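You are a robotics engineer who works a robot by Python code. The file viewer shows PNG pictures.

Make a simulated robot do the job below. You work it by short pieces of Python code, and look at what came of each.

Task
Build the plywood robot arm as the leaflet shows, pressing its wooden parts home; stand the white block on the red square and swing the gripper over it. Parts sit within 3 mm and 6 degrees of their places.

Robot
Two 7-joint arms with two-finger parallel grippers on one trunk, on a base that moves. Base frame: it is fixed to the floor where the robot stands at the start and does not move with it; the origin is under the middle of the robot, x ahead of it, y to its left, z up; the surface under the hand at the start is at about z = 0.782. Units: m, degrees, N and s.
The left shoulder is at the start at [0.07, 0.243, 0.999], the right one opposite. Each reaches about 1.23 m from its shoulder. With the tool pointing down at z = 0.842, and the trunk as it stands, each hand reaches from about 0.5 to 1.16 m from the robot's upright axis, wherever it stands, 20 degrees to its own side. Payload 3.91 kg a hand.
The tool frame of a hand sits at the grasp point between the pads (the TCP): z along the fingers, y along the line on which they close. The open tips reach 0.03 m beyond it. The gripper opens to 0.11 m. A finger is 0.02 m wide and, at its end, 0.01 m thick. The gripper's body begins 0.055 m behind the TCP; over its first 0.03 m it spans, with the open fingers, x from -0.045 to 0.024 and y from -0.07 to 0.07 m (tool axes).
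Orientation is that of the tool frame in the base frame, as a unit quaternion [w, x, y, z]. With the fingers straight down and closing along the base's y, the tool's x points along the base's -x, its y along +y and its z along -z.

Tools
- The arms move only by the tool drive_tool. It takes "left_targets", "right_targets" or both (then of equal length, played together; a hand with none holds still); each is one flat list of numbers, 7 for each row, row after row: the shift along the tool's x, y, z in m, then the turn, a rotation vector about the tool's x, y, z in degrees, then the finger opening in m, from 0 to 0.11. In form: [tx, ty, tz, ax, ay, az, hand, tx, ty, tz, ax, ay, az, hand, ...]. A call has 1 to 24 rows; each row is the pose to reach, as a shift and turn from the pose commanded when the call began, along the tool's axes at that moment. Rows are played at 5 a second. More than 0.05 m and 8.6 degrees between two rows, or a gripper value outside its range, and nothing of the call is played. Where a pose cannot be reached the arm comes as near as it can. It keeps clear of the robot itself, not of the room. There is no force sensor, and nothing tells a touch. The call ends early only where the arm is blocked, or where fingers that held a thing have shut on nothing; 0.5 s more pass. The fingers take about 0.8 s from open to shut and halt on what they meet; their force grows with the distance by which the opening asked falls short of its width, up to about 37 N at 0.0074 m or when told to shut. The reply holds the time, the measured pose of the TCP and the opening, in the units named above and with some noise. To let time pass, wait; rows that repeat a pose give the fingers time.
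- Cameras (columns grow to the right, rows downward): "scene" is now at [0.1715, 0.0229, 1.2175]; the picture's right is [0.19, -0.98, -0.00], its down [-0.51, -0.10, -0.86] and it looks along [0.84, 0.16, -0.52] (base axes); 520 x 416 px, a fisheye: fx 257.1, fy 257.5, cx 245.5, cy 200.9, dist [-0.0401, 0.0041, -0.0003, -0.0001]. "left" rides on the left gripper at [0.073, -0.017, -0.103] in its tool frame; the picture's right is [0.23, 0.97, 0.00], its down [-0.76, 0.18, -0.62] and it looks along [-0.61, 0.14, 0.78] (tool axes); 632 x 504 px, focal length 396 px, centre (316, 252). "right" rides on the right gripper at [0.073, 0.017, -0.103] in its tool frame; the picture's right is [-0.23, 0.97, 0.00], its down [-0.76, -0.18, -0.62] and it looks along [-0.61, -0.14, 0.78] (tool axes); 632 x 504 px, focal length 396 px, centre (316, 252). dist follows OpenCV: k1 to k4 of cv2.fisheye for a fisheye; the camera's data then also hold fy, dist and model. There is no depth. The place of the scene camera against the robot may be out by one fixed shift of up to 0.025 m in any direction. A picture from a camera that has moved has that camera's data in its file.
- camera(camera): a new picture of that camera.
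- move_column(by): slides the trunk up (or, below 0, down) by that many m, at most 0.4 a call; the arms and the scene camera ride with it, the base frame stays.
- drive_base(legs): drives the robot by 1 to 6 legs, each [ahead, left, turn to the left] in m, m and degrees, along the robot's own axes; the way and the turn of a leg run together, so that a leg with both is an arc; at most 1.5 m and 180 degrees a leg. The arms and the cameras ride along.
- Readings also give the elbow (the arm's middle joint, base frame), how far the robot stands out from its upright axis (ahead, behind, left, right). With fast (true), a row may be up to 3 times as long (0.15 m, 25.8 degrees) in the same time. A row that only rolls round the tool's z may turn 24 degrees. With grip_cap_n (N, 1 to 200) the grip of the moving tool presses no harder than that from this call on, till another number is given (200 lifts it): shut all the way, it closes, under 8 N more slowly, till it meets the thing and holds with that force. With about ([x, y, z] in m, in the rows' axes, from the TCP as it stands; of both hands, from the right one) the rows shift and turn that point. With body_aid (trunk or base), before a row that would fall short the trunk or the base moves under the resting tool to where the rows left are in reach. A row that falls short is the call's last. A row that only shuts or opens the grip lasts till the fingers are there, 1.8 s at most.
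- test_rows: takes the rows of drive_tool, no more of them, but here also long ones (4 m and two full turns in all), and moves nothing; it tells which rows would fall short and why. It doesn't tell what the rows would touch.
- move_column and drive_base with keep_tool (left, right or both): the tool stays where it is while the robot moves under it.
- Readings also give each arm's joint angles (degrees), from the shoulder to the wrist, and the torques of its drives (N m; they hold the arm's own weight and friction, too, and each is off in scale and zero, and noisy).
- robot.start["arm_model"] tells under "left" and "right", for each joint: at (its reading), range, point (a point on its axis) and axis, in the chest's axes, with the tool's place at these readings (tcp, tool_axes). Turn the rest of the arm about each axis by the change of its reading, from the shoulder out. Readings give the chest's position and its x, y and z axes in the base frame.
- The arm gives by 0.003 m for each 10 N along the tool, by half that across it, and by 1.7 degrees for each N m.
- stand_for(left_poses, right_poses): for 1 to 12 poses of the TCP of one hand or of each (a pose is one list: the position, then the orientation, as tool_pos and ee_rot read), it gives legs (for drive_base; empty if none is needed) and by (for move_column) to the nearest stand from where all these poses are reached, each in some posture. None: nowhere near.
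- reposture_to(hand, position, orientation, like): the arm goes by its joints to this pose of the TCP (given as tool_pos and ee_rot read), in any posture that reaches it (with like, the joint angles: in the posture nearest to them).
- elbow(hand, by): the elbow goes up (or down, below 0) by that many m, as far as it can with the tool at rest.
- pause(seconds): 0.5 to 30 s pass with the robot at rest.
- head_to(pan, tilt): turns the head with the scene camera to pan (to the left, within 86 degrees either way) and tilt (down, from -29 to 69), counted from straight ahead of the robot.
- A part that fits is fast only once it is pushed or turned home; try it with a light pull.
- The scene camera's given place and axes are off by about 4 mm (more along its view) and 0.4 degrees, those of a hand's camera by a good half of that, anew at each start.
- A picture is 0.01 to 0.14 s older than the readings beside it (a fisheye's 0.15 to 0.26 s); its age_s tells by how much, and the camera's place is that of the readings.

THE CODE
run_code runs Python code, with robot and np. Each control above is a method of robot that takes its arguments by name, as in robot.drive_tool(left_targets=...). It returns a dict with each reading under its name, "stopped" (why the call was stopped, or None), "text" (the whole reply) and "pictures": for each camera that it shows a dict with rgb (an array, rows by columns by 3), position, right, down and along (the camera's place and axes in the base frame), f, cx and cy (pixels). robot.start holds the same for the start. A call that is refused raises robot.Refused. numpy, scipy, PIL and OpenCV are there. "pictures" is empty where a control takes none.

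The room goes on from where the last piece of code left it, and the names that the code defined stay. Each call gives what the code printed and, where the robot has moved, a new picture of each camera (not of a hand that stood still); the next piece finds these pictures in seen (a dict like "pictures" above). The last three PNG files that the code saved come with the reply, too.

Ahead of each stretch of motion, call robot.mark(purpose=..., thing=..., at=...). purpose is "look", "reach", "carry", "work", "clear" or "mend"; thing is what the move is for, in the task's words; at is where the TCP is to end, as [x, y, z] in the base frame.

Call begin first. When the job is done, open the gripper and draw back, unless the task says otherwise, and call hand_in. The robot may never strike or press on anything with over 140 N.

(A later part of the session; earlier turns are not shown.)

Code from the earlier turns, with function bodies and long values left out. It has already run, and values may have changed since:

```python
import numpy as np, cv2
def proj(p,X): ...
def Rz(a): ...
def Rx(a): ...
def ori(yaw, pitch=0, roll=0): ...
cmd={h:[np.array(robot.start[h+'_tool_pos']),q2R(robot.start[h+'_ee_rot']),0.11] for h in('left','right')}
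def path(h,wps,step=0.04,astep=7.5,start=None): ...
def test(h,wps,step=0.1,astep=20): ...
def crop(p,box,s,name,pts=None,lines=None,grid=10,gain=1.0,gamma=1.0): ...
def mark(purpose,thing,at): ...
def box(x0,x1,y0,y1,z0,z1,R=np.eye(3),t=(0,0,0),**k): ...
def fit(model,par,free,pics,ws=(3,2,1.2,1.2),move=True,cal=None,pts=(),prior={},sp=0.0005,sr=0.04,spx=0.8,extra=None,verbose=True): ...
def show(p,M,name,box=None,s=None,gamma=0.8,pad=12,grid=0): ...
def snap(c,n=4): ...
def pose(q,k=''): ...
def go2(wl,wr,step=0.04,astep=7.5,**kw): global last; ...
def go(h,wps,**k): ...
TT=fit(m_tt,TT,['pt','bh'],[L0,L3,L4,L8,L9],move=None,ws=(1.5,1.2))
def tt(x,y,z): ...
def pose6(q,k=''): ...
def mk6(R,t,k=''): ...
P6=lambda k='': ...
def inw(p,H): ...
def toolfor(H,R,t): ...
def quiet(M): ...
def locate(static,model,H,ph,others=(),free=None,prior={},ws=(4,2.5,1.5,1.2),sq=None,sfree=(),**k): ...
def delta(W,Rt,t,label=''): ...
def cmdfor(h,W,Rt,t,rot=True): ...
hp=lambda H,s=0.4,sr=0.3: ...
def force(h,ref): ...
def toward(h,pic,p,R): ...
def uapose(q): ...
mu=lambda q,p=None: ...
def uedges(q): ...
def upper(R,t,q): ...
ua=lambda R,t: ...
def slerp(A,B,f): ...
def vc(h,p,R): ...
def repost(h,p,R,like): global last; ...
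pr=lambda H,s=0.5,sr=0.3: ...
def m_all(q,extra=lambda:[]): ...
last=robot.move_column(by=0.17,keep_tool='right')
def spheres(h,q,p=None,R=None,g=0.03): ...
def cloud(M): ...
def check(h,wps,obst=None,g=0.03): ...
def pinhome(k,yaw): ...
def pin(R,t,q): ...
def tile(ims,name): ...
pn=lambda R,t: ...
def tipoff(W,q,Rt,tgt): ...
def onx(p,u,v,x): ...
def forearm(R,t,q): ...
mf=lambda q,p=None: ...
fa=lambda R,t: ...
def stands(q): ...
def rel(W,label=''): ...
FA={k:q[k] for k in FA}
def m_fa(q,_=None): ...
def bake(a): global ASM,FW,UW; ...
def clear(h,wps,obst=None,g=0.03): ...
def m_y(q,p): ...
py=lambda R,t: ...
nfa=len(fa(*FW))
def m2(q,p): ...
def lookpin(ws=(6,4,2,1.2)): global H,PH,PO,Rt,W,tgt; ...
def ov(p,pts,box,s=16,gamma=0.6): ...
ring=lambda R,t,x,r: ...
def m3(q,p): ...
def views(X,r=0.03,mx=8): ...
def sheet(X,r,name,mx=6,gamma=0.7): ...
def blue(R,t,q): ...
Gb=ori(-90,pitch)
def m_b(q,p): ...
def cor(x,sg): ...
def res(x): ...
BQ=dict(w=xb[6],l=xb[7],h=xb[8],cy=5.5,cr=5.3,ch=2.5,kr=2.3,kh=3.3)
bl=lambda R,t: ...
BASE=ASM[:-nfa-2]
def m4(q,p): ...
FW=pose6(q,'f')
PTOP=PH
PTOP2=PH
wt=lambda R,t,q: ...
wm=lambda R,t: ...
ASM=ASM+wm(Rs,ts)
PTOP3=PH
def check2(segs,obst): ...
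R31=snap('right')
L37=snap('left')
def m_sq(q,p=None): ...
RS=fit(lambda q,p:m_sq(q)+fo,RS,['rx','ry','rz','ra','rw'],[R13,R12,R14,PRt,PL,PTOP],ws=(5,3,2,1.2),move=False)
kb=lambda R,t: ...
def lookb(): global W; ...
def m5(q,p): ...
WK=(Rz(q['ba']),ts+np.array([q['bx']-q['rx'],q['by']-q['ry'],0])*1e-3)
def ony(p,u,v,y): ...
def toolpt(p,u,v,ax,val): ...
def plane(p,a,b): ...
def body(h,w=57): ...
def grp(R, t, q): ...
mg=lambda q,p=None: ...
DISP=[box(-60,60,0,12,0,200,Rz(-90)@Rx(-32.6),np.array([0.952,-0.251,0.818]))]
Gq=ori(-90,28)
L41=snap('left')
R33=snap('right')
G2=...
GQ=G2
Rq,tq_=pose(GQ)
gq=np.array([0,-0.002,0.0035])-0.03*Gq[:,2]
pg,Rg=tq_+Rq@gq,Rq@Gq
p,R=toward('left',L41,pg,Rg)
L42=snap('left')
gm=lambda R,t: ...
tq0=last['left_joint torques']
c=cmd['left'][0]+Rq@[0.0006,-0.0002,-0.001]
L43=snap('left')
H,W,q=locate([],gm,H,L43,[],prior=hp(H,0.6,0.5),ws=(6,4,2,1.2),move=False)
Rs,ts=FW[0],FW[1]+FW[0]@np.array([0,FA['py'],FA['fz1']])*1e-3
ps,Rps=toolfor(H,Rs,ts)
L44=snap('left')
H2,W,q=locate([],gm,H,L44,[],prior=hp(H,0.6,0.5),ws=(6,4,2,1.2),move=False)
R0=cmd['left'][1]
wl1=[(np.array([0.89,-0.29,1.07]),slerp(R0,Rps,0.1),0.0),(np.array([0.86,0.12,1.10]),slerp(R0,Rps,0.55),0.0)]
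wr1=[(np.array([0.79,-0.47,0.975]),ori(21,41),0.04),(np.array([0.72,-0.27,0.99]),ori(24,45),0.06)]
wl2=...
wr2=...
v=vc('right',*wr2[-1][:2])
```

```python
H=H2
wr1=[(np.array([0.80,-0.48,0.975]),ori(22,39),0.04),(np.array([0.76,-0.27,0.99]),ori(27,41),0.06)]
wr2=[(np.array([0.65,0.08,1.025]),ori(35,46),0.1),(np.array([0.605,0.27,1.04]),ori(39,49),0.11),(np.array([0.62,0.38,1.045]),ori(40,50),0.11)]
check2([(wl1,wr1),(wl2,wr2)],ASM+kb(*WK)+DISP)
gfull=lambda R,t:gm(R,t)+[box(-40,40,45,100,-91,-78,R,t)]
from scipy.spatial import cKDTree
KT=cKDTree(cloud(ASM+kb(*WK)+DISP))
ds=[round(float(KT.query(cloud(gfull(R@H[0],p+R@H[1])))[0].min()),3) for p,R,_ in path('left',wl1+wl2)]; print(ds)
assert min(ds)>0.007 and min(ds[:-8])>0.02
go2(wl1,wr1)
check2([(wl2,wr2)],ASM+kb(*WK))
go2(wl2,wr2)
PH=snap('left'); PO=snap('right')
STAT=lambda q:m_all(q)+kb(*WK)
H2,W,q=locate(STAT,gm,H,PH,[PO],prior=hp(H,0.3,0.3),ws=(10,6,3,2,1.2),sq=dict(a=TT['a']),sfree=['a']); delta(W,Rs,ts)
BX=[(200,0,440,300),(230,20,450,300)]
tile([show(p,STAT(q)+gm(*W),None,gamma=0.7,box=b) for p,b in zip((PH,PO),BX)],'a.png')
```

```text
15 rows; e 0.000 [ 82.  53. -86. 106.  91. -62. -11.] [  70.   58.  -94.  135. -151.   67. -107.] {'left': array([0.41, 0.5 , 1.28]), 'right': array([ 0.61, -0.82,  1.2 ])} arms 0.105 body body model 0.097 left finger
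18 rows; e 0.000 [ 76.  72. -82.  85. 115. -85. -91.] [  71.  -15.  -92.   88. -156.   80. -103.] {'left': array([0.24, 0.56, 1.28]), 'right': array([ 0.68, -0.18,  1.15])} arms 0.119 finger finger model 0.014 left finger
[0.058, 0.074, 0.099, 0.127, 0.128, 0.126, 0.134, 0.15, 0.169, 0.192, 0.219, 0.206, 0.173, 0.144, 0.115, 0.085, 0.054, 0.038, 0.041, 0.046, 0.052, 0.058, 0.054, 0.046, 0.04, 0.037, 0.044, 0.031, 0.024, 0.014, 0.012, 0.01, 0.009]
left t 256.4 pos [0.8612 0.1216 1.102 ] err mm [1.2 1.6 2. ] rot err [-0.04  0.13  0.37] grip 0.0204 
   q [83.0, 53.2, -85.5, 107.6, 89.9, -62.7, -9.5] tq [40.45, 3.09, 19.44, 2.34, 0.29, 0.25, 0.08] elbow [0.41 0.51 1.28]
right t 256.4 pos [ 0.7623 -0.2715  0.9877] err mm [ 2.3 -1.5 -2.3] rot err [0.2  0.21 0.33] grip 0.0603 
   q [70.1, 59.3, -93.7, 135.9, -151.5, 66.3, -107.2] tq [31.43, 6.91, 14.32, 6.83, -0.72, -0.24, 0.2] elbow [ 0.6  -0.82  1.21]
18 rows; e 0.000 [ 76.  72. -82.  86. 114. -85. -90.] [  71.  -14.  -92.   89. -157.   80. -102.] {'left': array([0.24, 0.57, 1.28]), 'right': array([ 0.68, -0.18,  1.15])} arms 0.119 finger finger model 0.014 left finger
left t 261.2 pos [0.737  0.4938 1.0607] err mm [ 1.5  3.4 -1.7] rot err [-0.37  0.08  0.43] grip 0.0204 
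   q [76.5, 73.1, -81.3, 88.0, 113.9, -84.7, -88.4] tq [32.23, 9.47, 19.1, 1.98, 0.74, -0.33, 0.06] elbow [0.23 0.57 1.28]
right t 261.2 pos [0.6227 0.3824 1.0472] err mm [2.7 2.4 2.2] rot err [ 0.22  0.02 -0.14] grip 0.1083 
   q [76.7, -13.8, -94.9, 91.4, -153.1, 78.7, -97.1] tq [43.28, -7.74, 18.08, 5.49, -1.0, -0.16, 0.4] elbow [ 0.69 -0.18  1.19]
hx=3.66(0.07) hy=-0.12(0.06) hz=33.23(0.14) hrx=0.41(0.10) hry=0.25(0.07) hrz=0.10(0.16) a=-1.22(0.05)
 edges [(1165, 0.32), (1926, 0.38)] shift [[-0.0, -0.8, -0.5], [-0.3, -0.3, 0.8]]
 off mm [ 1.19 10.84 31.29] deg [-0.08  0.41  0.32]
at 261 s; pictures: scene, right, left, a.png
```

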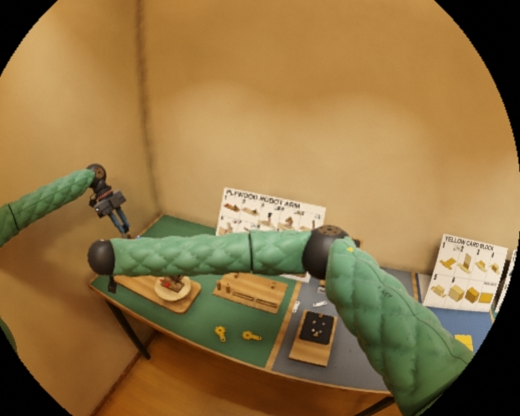

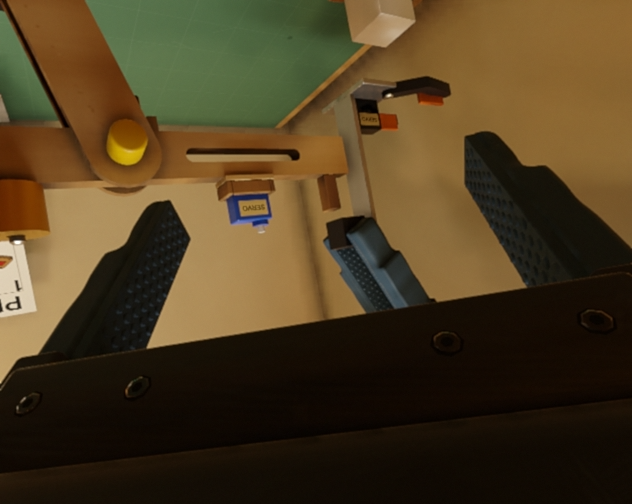

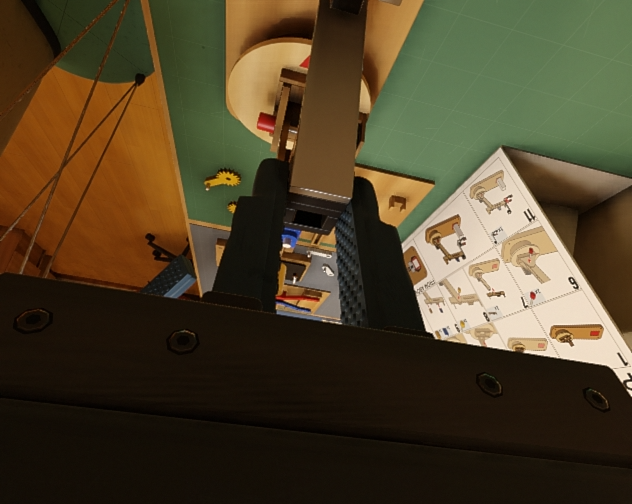

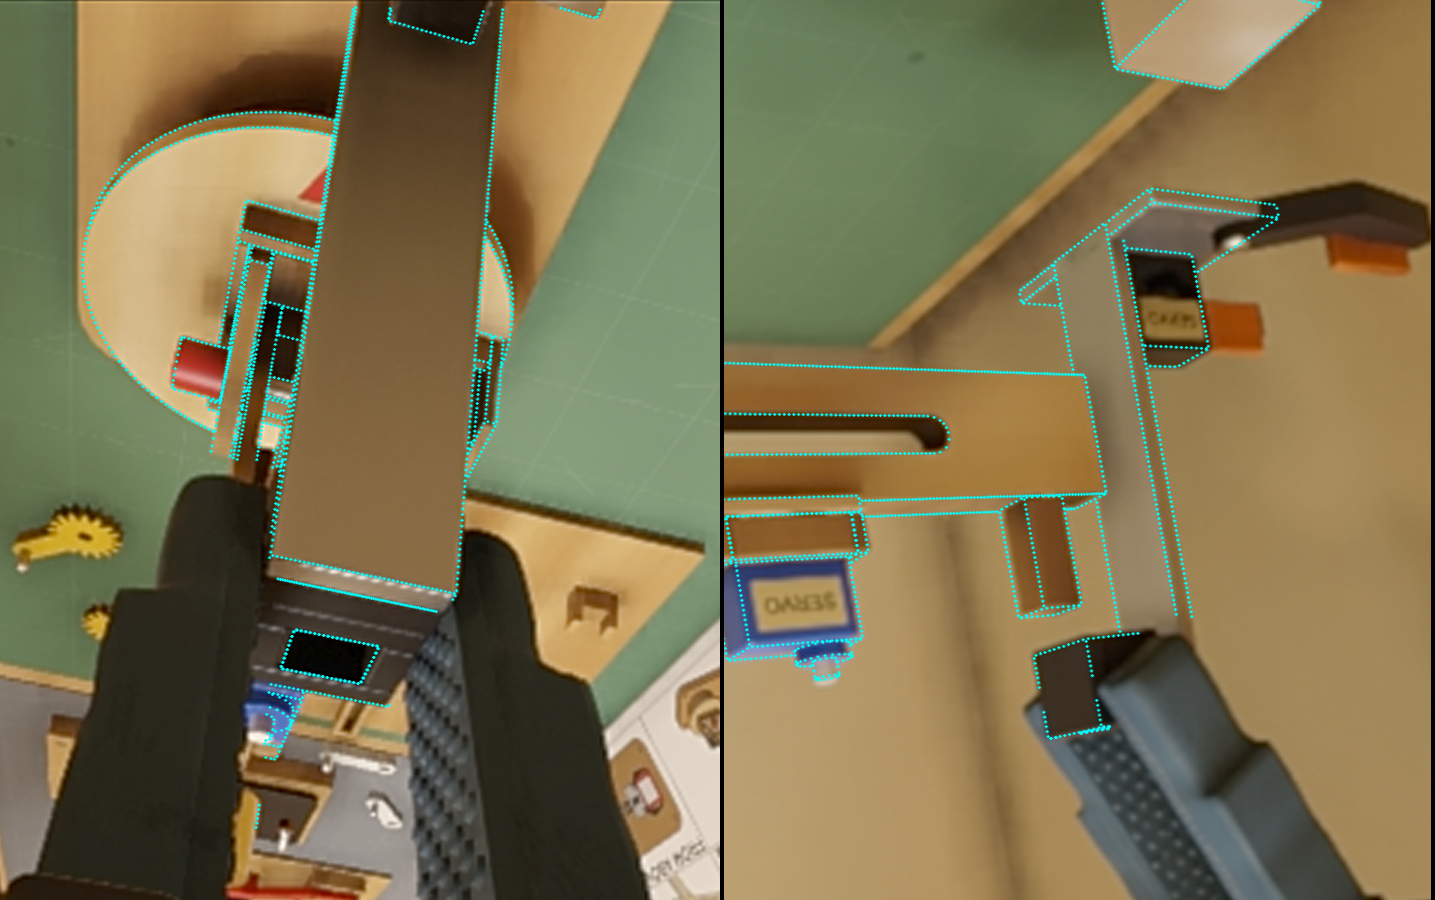

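```python
nb=len(BASE); print(len(ASM),nb,nfa)
BASE=ASM[:nb]; ypin=ASM[nb+nfa:nb+nfa+2]; BQ.update(h=23.0,ch=3,kh=3.6,cr=5.2)
PH1,PO1=PH,PO
def turn(M,a):
    D=Rz(a-TT['a']); c=tt(0,0,0); return [dict(m,V=(m['V']-c)@D.T+c) for m in M]
def parts(q):
    R,t=pose6(q,'f')
    return forearm(R,t,q),blue(R@Rz(q['sa']),t+R@np.array([q['sx'],q['sy'],16.05])*1e-3,q),wm(R,t+R@np.array([q['wx'],q['wy'],q['fz1']])*1e-3)
def m6(q,p):
    f,s,w=parts(q)
    if p is PTOP: return turn(BASE+ypin+f,q['a1'])+quiet([box(-7,7,-13,13,-1,30,*inw(PTOP,(Gb.T,np.array([-6.9,-0.2,42.7])*1e-3)))])
    if p is PTOP2: return turn(BASE+ypin+f+s,q['a2'])
    if p is PTOP3: return turn(BASE+ypin+f+s+w,q['a'])
    return turn(BASE+ypin+f+s+w,q['a'])+gm(*inw(PH,pose6(q,'h')))
q={**FA,**BQ,**mk6(*FW,'f'),**mk6(*H2,'h'),'a':-1.15,'a1':-0.8,'a2':-1.08,'sx':-0.3,'sy':65.6,'sa':0,'wx':0,'wy':FA['gy']}
fr3=['py','pw','pl','pz','fy1','ft']
q=fit(m6,q,P6('f')+P6('h')+['a','a1','a2','sx','sy','sa','wx','wy','h']+fr3,[PH,PO,PTOP,PTOP2,PTOP3],ws=(2.5,1.8,1.2),prior={**hp(H2,0.3,0.3),**{k:(q[k],0.4) for k in fr3}})
Q6=q
tile([show(PH,m6(q,PH),None,gamma=0.6,box=(265,190,350,300)),show(PO,m6(q,PO),None,gamma=0.7,box=(300,125,390,255)),show(PTOP,m6(q,PTOP),None,gamma=0.7,box=(260,0,360,180))],'a.png')
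```

```text
47 28 12
fx=733.17(0.05) fy=344.42(0.06) fz=984.81(0.06) frx=-0.13(0.04) fry=0.11(0.08) frz=-0.04(0.08) hx=3.66(0.07) hy=-0.22(0.06) hz=33.30(0.14) hrx=0.19(0.10) hry=0.11(0.07) hrz=0.29(0.15) a=-1.08(0.07) a1=-0.83(0.09) a2=-1.13(0.09) sx=0.11(0.07) sy=65.42(0.09) sa=1.49(0.51) wx=0.55(0.08) wy=-48.39(0.08) h=22.53(0.10) py=124.92(0.09) pw=4.64(0.06) pl=4.86(0.05) pz=36.35(0.17) fy1=140.95(0.19) ft=11.60(0.04)
 edges [(1162, 0.31), (1857, 0.36), (632, 0.28), (1321, 0.31), (1230, 0.39)] shift [[-0.1, -0.7, -0.7], [-0.6, -0.4, 1.0], [0.4, -0.5, 0.4], [-0.0, -0.8, 0.7], [1.1, -1.0, 0.2]]
at 261 s; pictures: a.png
```

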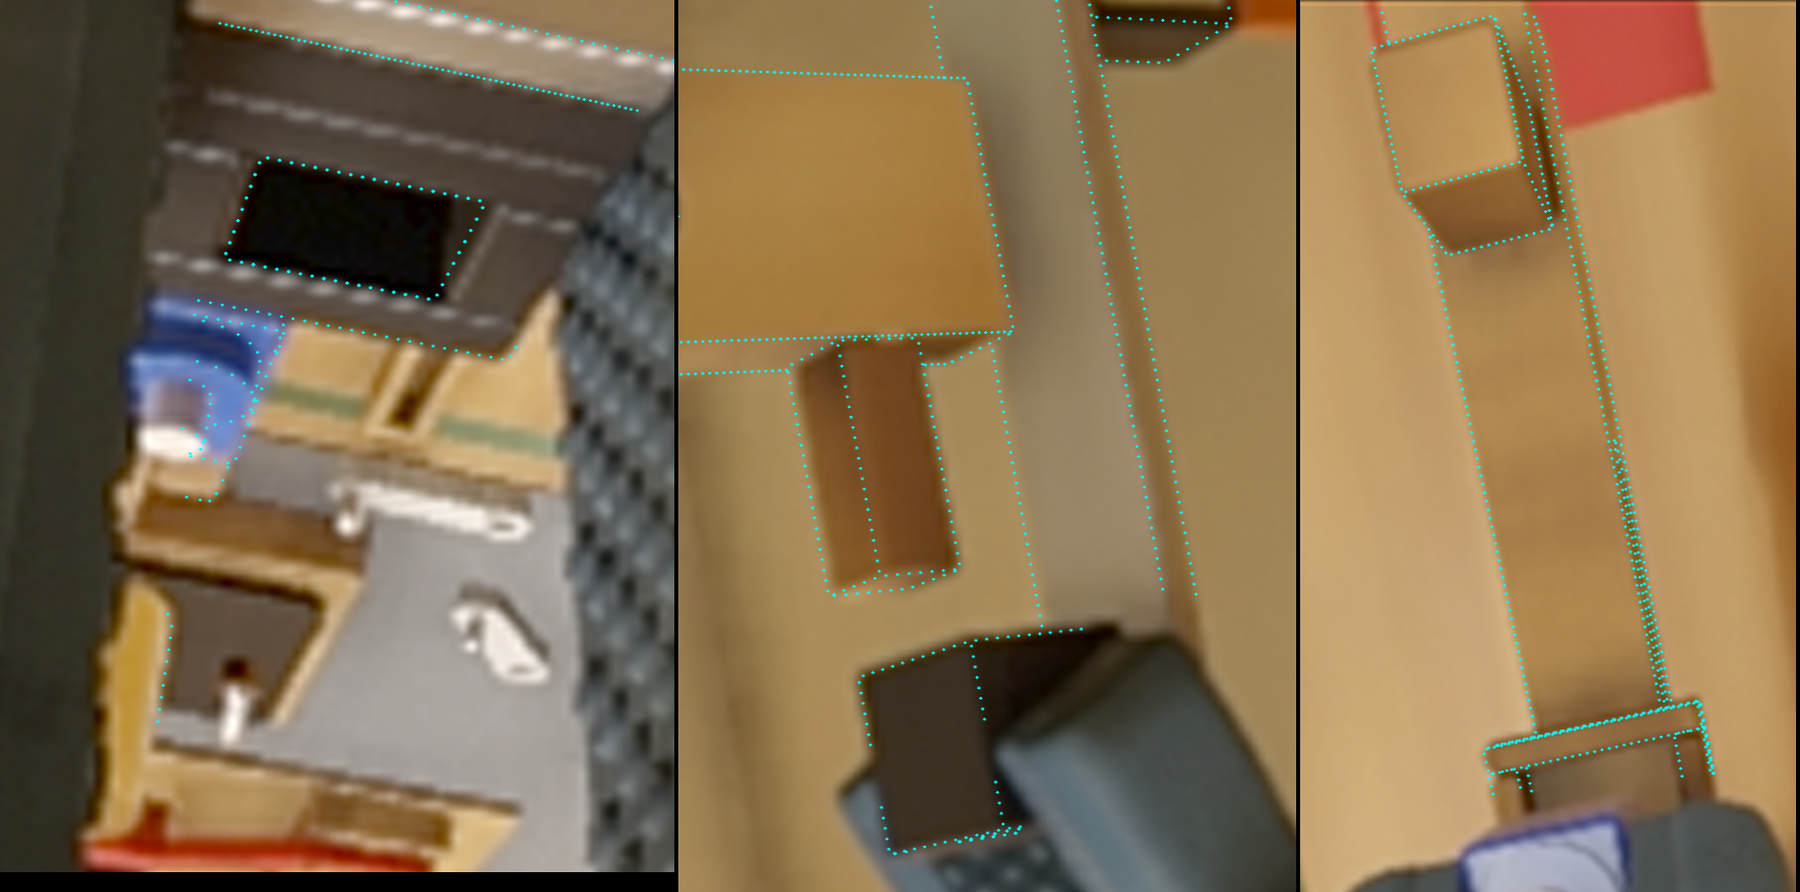

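```python
q=Q6
for k in fr3: FA[k]=q[k]
f,s,w=parts(q); FW=pose6(q,'f'); ASM=BASE+f+ypin+s+w; bake(q['a']); H=pose6(q,'h'); GQ['si']=5.45; H=(H[0],H[1]+[0,0.00015,0])
def lookg(ws=(6,3,2,1.2),s=0.15,sr=0.2):
    global H,W,Rs,ts,PH,PO
    PH=snap('left'); PO=snap('right')
    H,W,q=locate(STAT,gm,H,PH,[PO],prior=hp(H,s,sr),ws=ws,sq=dict(a=TT['a']),sfree=['a']); bake(q['a'])
    Rs,ts=FW[0],FW[1]+FW[0]@np.array([0,FA['py'],FA['fz1']])*1e-3; delta(W,Rs,ts)
    tile([show(p,STAT(q)+gm(*W),None,gamma=0.65,box=b) for p,b in zip((PH,PO),BX)],'a.png')
BX=[(265,190,350,300),(300,125,390,255)]
lookg()
p,R=cmdfor('left',W,Rs,ts+[0,0.002,0.0265])
go('left',[(p,R,0.0,0.003)]); tq0=last['left_joint torques']
lookg()
```

```text
hx=3.61(0.06) hy=-0.11(0.04) hz=33.41(0.10) hrx=0.01(0.08) hry=0.02(0.06) hrz=-0.12(0.11) a=-1.19(0.05)
 edges [(1187, 0.32), (1977, 0.36)] shift [[0.0, -0.8, -0.8], [-0.2, -0.3, 0.8]]
 off mm [ 1.15 10.86 30.93] deg [0.15 0.41 0.2 ]
left t 263.1 pos [0.7368 0.4842 1.0561] err mm [ 2.7  2.5 -1.7] rot err [-0.05  0.05  0.13] grip 0.0204 
   q [76.1, 73.1, -81.1, 89.1, 113.6, -83.8, -88.1] tq [31.64, 10.13, 19.01, 1.94, 0.7, -0.32, 0.08] elbow [0.23 0.57 1.28]
hx=3.55(0.05) hy=-0.08(0.04) hz=33.51(0.10) hrx=0.01(0.08) hry=-0.02(0.06) hrz=-0.05(0.11) a=-1.14(0.05)
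 edges [(1249, 0.32), (1928, 0.33)] shift [[0.4, -0.8, -1.0], [-0.1, -0.4, 0.8]]
 off mm [ 1.42  0.73 27.26] deg [ 0.25 -0.01 -0.31]
at 263 s; pictures: scene, left, a.png
```

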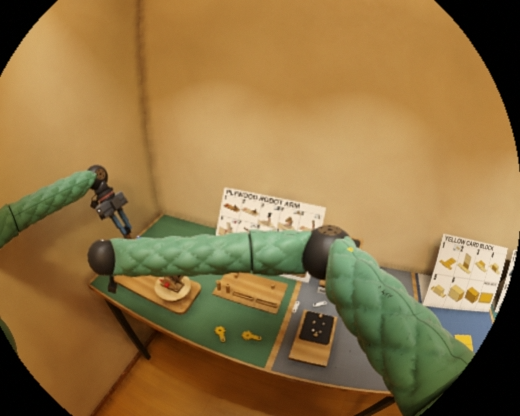

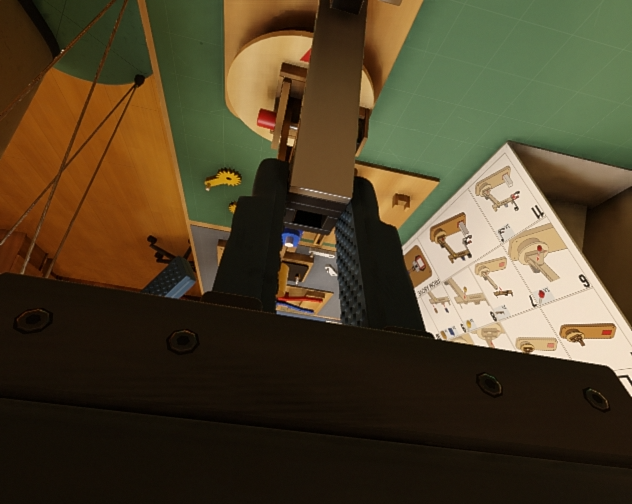

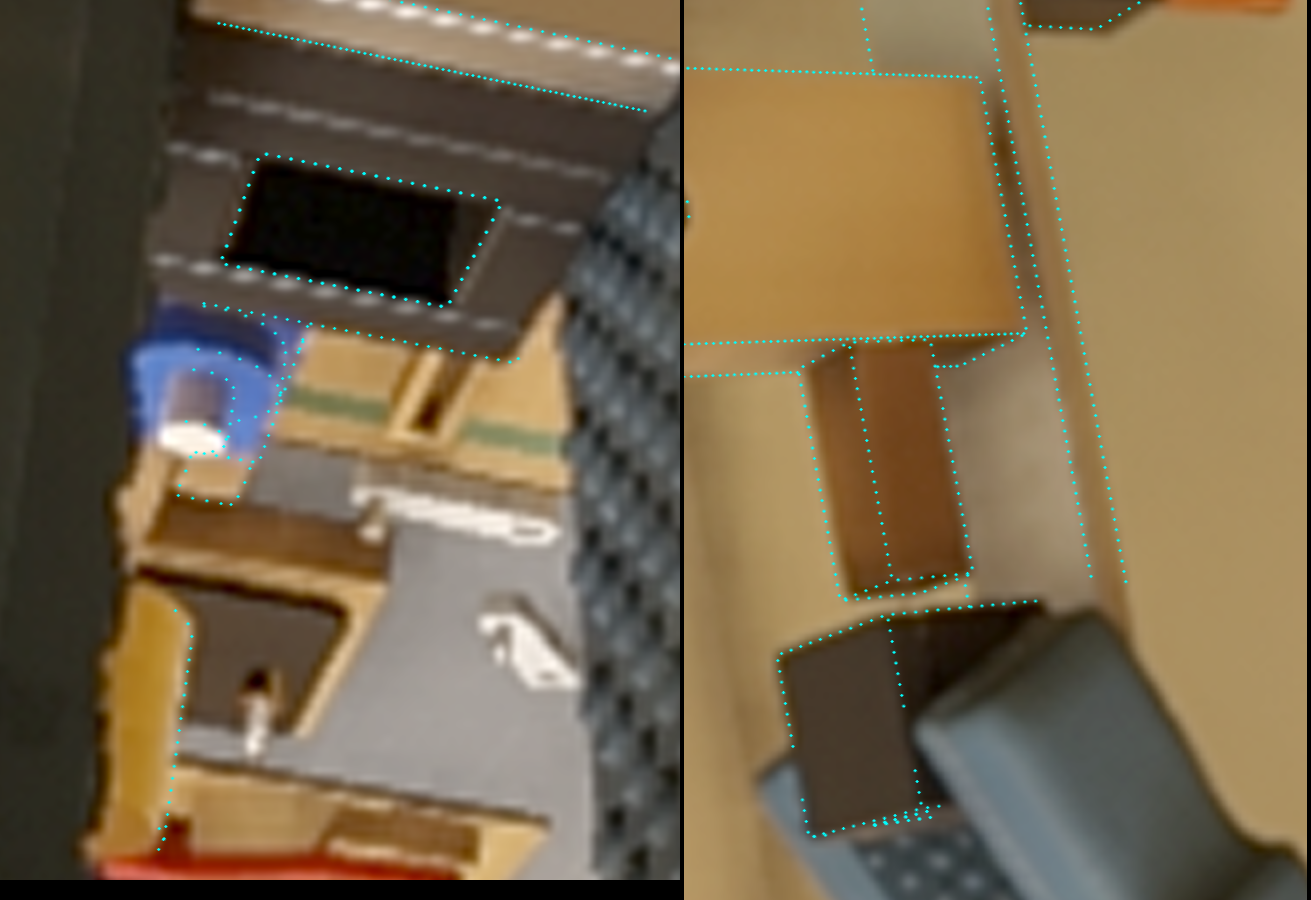

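```python
go('left',[(cmd['left'][0]+[-0.0014,-0.0004,-0.0022],None,0.0,0.002)])
print(force('left',tq0)); lookg()
```

```text
left t 263.8 pos [0.7339 0.4816 1.0563] err mm [1.1 0.3 0.6] rot err [0.04 0.1  0.09] grip 0.0204 
   q [76.0, 73.4, -81.1, 89.6, 113.5, -83.6, -88.0] tq [30.78, 9.84, 18.74, 2.57, 1.04, -0.3, 0.04] elbow [0.23 0.57 1.28]
[0.1 1.5 0.3]
hx=3.55(0.05) hy=-0.07(0.04) hz=33.52(0.10) hrx=-0.03(0.08) hry=0.04(0.06) hrz=-0.05(0.11) a=-1.20(0.05)
 edges [(1191, 0.31), (1905, 0.33)] shift [[0.7, 0.1, -0.7], [0.4, -0.4, 0.8]]
 off mm [-0.93 -0.19 26.43] deg [ 0.43 -0.03 -0.21]
at 264 s; pictures: scene, a.png
```

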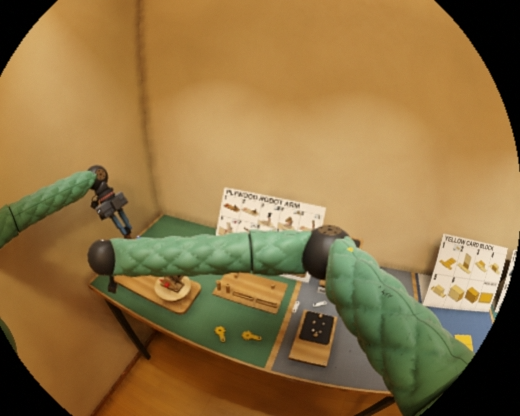

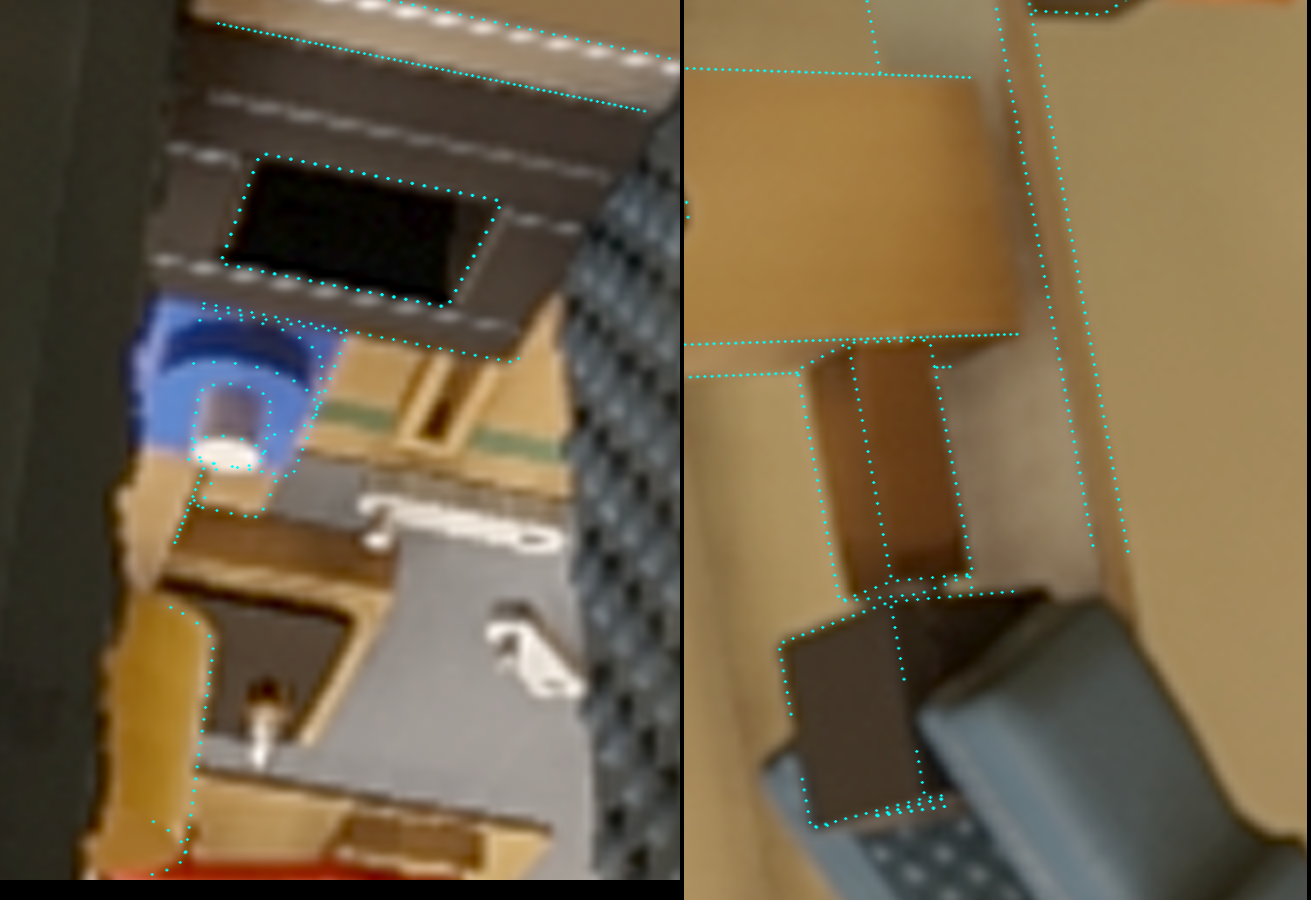

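```python
c=cmd['left'][0]+[0.0004,0.0001,0]
go('left',[(c+[0,0,-0.001],None,0.0),(c+[0,0,-0.0055],None,0.0,0.0012)])
print(force('left',tq0)); lookg(s=0.3,sr=0.5)
```

```text
left t 264.9 pos [0.7331 0.4832 1.0523] err mm [-0.1  1.9  2.1] rot err [-0.1   0.22  0.12] grip 0.0204 
   q [75.6, 73.4, -81.1, 89.6, 113.4, -83.3, -88.2] tq [29.14, 8.79, 17.6, 2.35, 0.79, -0.32, 0.03] elbow [0.23 0.57 1.28]
[-0.   1.6  2.8]
hx=3.45(0.07) hy=-0.00(0.05) hz=33.67(0.13) hrx=-0.14(0.11) hry=0.04(0.07) hrz=-0.14(0.15) a=-0.76(0.05)
 edges [(1189, 0.29), (1916, 0.37)] shift [[0.5, -0.8, -0.1], [0.0, -0.6, 0.9]]
 off mm [-0.44  0.22 22.71] deg [ 0.43 -0.02 -0.42]
at 265 s; pictures: scene, left, a.png
```

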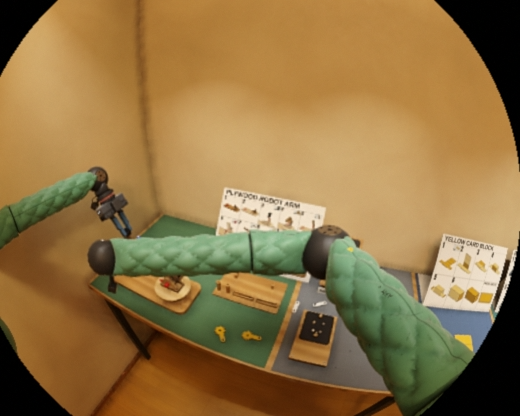

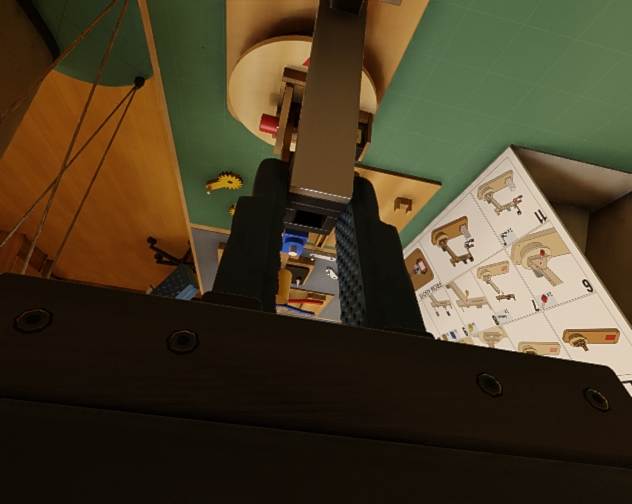

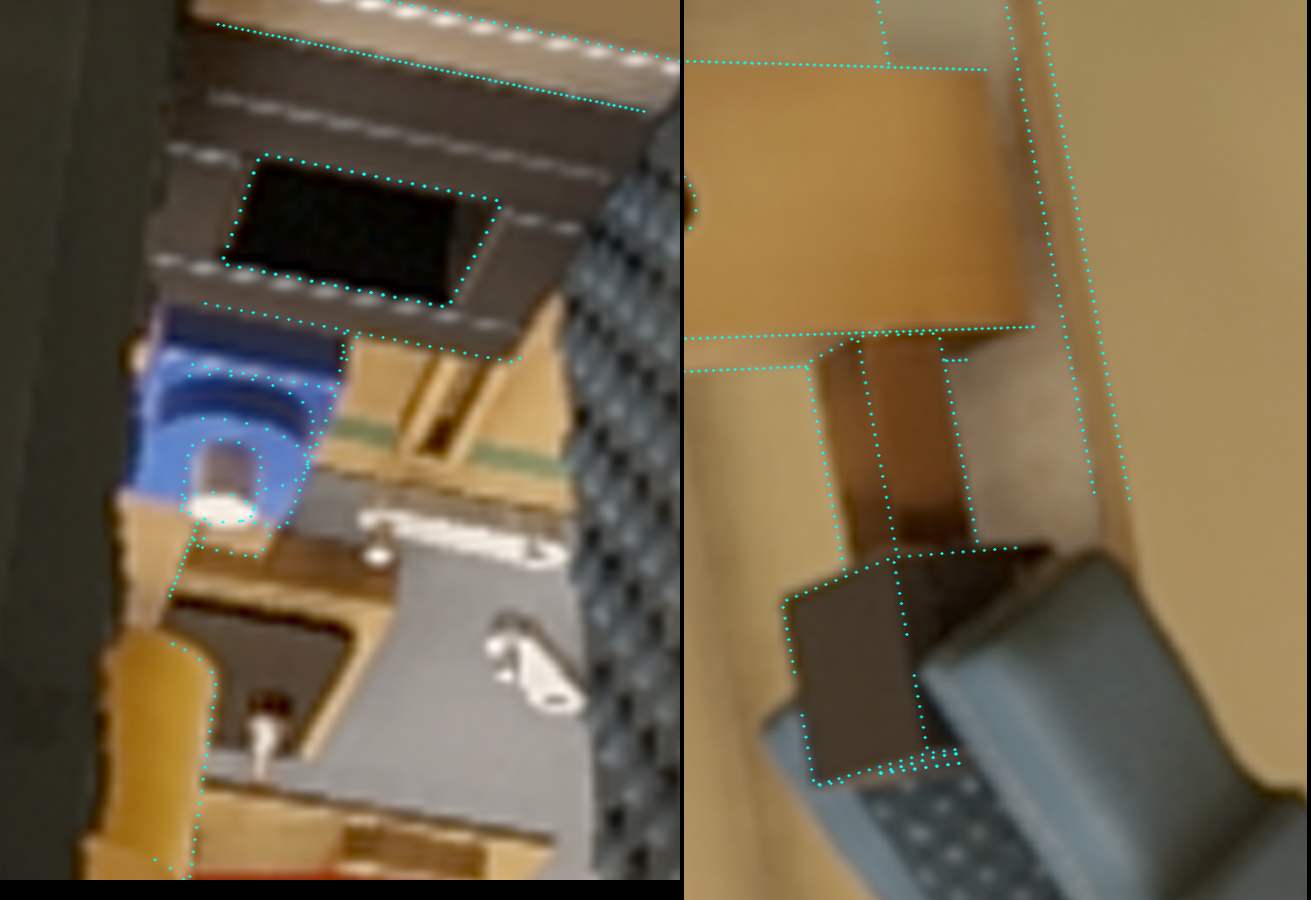

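```python
c=cmd['left'][0]+[0.0003,0.0006,0]
go('left',[(c,None,0.0),(c+[0,0,-0.0018],None,0.0,0.0009)])
print(force('left',tq0)); lookg(s=0.3,sr=0.5)
```

```text
left t 265.7 pos [0.7343 0.4819 1.0471] err mm [ 0.8 -0.1 -1.3] rot err [-0.1   0.22  0.05] grip 0.0204 
   q [75.4, 73.3, -81.2, 89.3, 113.5, -83.2, -88.4] tq [31.13, 9.91, 19.43, 1.74, 0.67, -0.19, 0.03] elbow [0.23 0.57 1.28]
[-0.7 -0.2  0. ]
hx=3.49(0.07) hy=-0.05(0.05) hz=33.61(0.13) hrx=0.13(0.11) hry=-0.00(0.07) hrz=0.12(0.15) a=-0.92(0.05)
 edges [(1216, 0.31), (1844, 0.35)] shift [[0.1, -0.1, 0.3], [0.2, -0.4, 0.8]]
 off mm [-0.12  0.23 19.34] deg [ 0.38  0.08 -0.52]
at 266 s; pictures: scene, left, a.png
```

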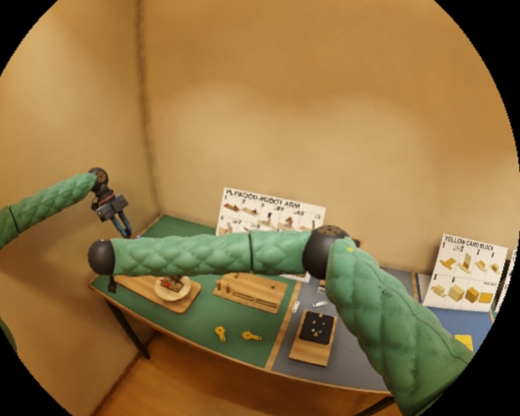

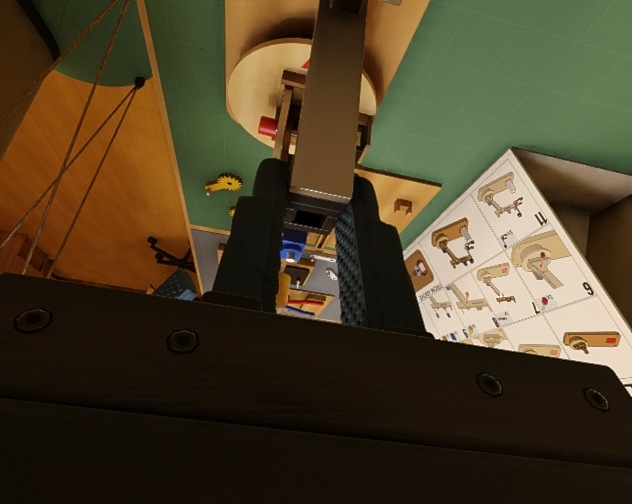

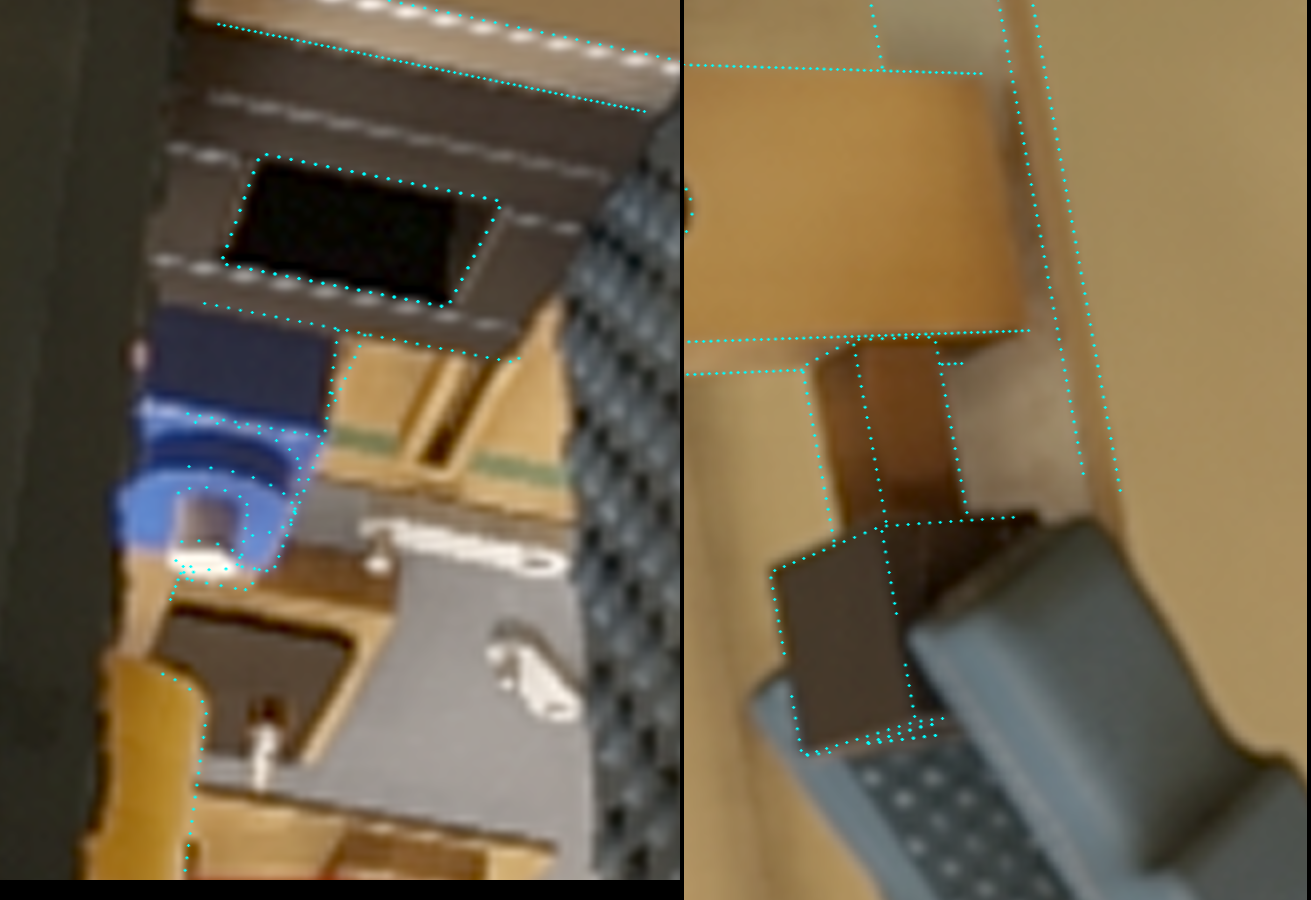

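```python
D=Rz(0.5)@Rx(-0.2); p=ts+[0,0.0003,0]+D@(cmd['left'][0]-W[1]); R=D@cmd['left'][1]
go('left',[(p+[0,0,0.003],R,0.0,0.002),(p+[0,0,-0.0012],R,0.0,0.0014)])
print(force('left',tq0)); lookg(s=0.3,sr=0.5)
```

```text
left t 268.3 pos [0.7351 0.4832 1.03  ] err mm [1.6 1.  2.2] rot err [-0.13  0.16  0.14] grip 0.0204 
   q [73.8, 72.9, -81.2, 88.7, 113.3, -81.7, -88.9] tq [28.1, 10.58, 16.28, 1.69, 0.2, -0.25, 0.12] elbow [0.23 0.56 1.27]
[-0.2 -0.4  5.1]
hx=3.39(0.07) hy=-0.03(0.05) hz=33.83(0.15) hrx=-0.02(0.11) hry=0.03(0.07) hrz=0.07(0.14) a=-1.11(0.05)
 edges [(1083, 0.3), (1825, 0.36)] shift [[0.7, -0.3, 0.1], [-0.4, -0.7, 1.0]]
 off mm [0.41 0.67 1.18] deg [ 0.29 -0.03  0.16]
at 268 s; pictures: scene, left, a.png
```

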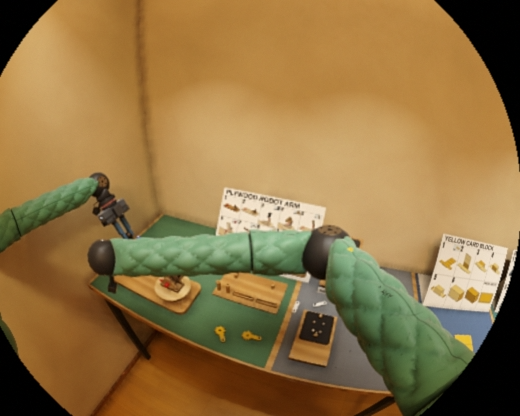

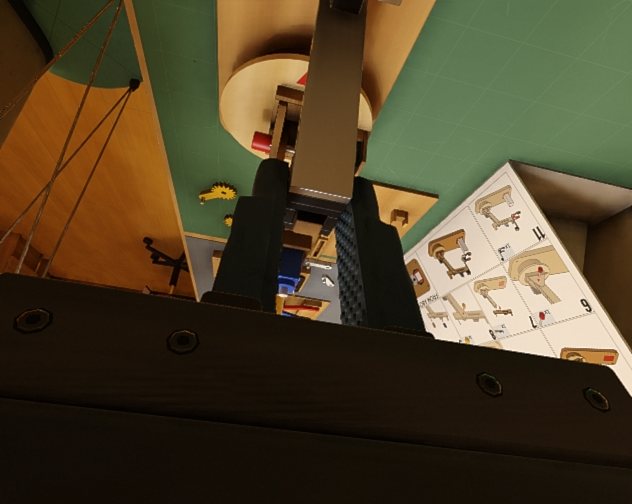

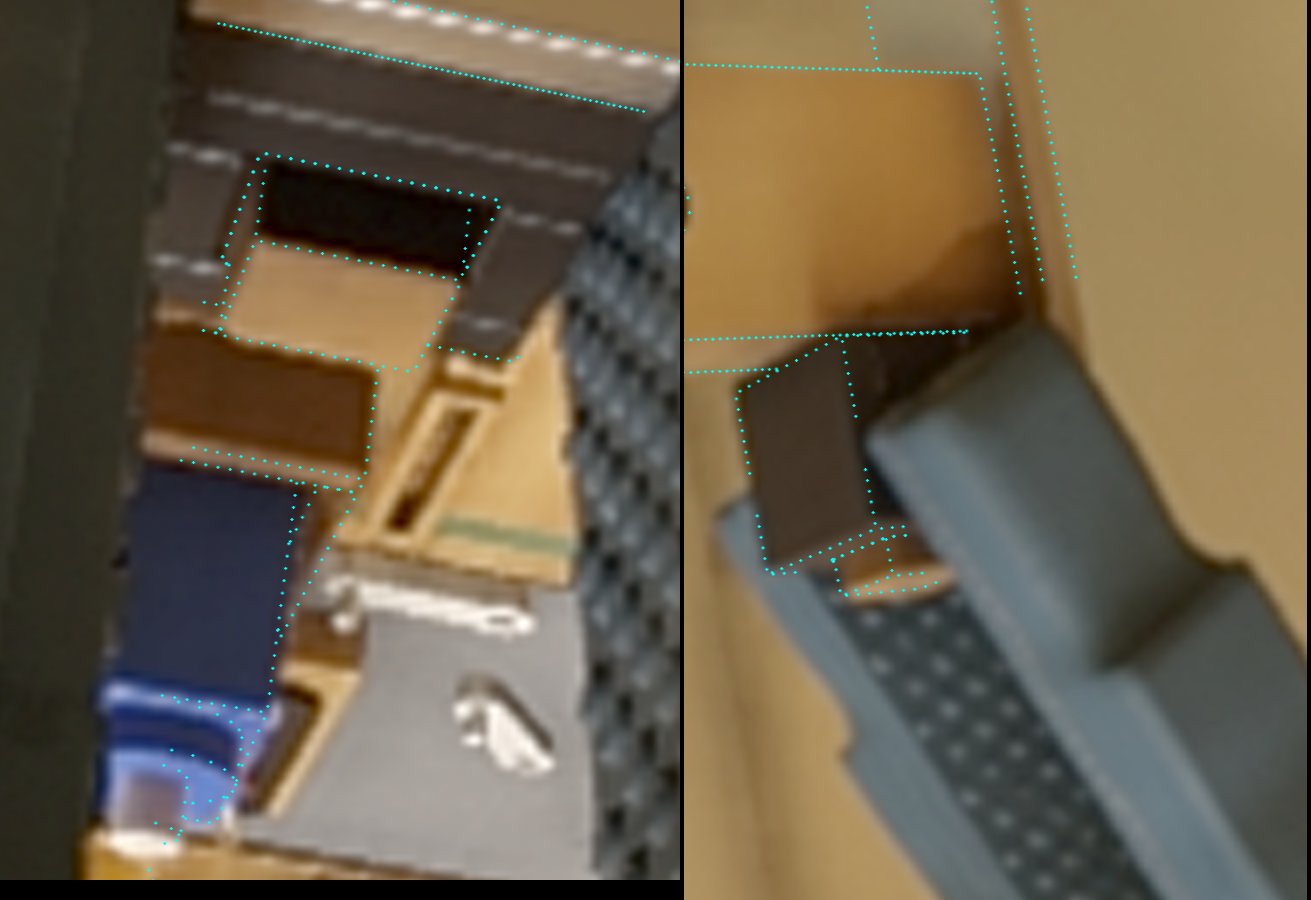

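```python
c0=tt(0,0,0); J=ts+Rs@[0,0.078,-0.085]; print(J,WK[1])
ang=lambda X:np.degrees(np.arctan2(X[1]-c0[1],X[0]-c0[0])); da=ang(WK[1])-ang(J); print(da,TT['a'])
da=da+0.35   # slack in the socket
pc,Rc=cmd['left'][0]+[0,-0.0002,0.0016],cmd['left'][1].copy()
wp=[(pc,None,0.0)]+[(c0+Rz(a)@(pc-c0),Rz(a*0.6)@Rc,0.0) for a in np.linspace(da/3,da,3)]
mark('work','gripper',wp[-1][0])
go('left',wp)
print(force('left',tq0)); lookg(ws=(8,5,3,2,1.2),s=0.3,sr=0.5); print(ts+Rs@[0,0.078,-0.085])
```

```text
[0.7353 0.5472 0.9125] [0.7327 0.5482 0.801 ]
0.6274853407591223 -1.110175827648201
left t 269.6 pos [0.7307 0.4832 1.0297] err mm [0.2 1.2 0.3] rot err [-0.2   0.25  0.03] grip 0.0204 
   q [73.6, 73.4, -81.1, 89.2, 113.4, -81.3, -88.4] tq [29.41, 11.91, 17.68, 1.67, 0.29, -0.31, 0.08] elbow [0.22 0.57 1.27]
[ 0.2 -1.2  2.5]
hx=3.38(0.07) hy=-0.01(0.06) hz=33.88(0.15) hrx=-0.12(0.11) hry=0.00(0.07) hrz=-0.19(0.16) a=-0.04(0.05)
 edges [(1090, 0.33), (1778, 0.38)] shift [[1.1, -0.2, 0.2], [0.2, -0.6, 0.8]]
 off mm [0.31 0.32 0.77] deg [ 0.2   0.04 -0.17]
[0.7309 0.5472 0.9125]
at 270 s; pictures: scene, left, a.png
```

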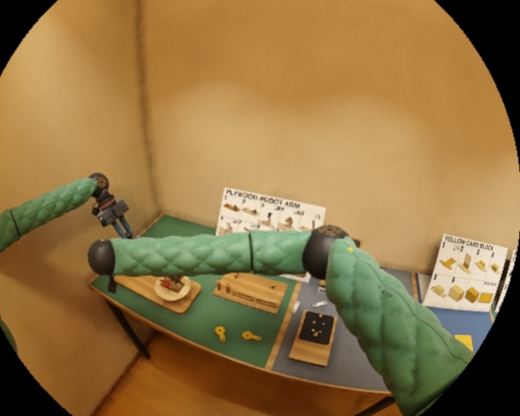

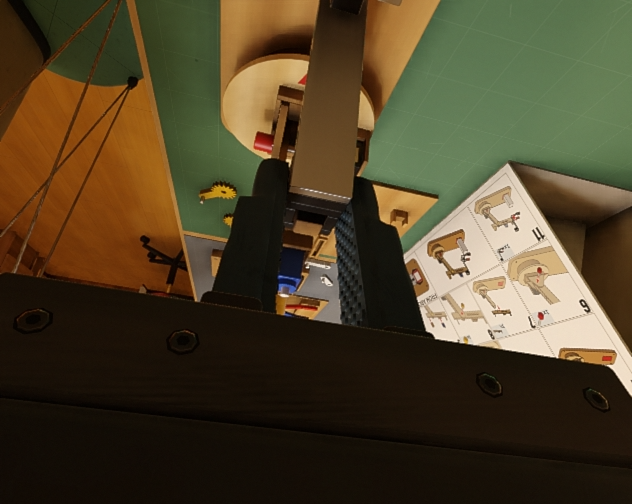

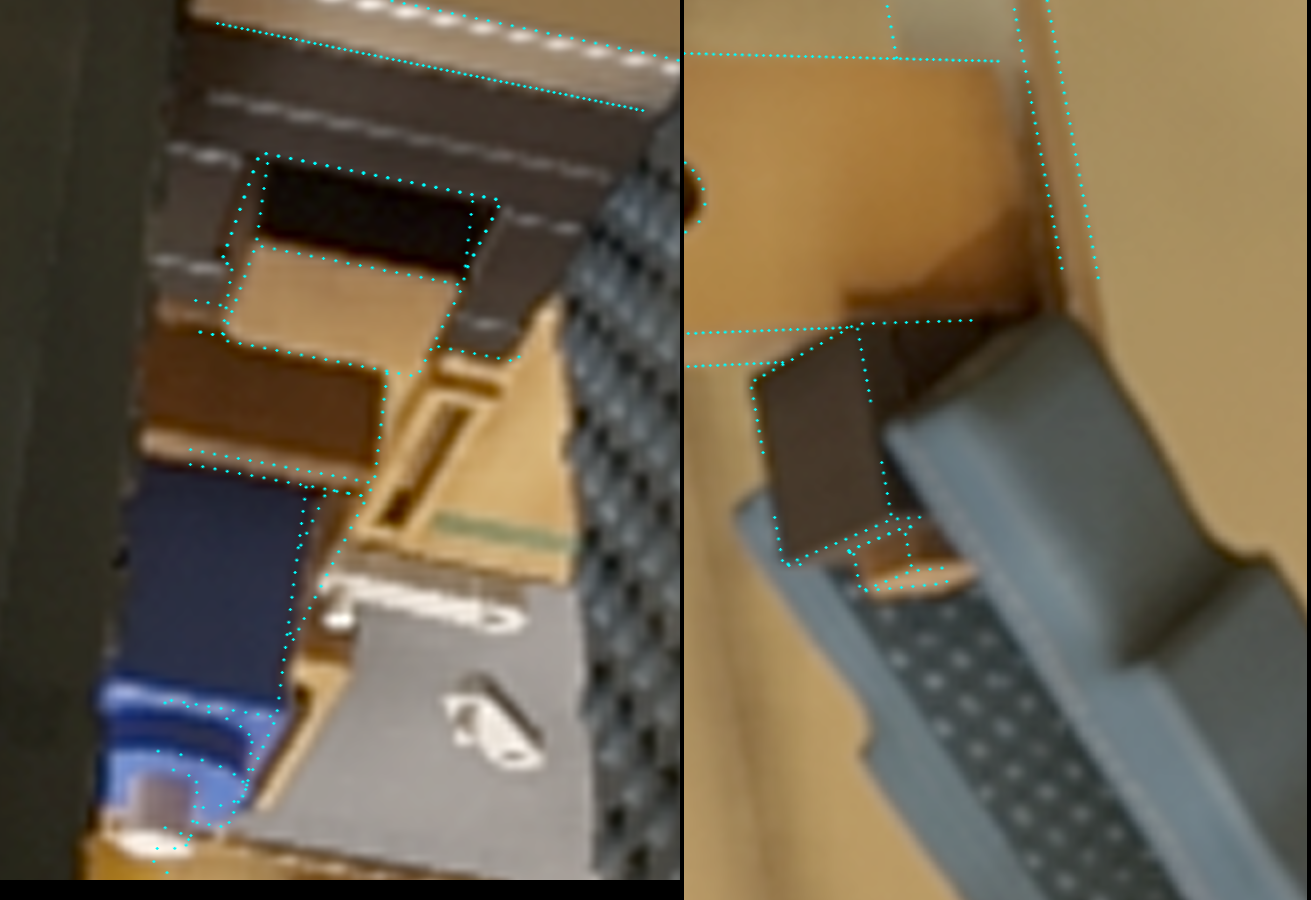

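```python
c,R=cmd['left'][:2]; c=c+[0.0002,-0.0002,0.0005]
mark('clear','gripper',c+[0,0.015,0.075])
go('left',[(c,None,0.04),(c+[0,0.006,0.022],None,0.05,0.012),(c+[-0.002,0.012,0.075],Rx(8)@R,0.08,0.028)])
PH=snap('left'); PO=snap('right')
def m7(q,p): return turn(ASM+gm(*pose6(q,'g')),q['a'])+kb(*WK)+m_sq(dict(RS,rz=800.9,rw=27.9))
q=fit(m7,{**mk6(*W,'g'),'a':TT['a']},P6('g')+['a'],[PH,PO],ws=(8,5,3,2,1.2)); delta(pose6(q,'g'),Rs,ts); Q7=q
tile([show(PH,m7(q,PH),None,gamma=0.7,box=(180,0,460,300)),show(PO,m7(q,PO),None,gamma=0.7,box=(200,0,480,260))],'a.png')
```

```text
left t 271.3 pos [0.7286 0.4961 1.1035] err mm [-0.1  2.3 -1.4] rot err [-0.04 -0.04  0.18] grip 0.08 
   q [80.1, 74.6, -80.7, 92.1, 106.9, -87.1, -83.4] tq [30.36, 7.15, 19.07, 1.21, 0.56, -0.29, 0.03] elbow [0.22 0.57 1.29]
gx=732.05(0.08) gy=469.86(0.08) gz=998.19(0.09) grx=-0.71(0.08) gry=-0.56(0.09) grz=-0.01(0.23) a=0.05(0.04)
 edges [(1604, 0.31), (1890, 0.32)] shift [[0.8, -0.7, 0.8], [0.1, -0.8, 0.9]]
 off mm [0.19 0.49 0.58] deg [-0.51 -0.52 -0.18]
at 271 s; pictures: scene, left, a.png
```

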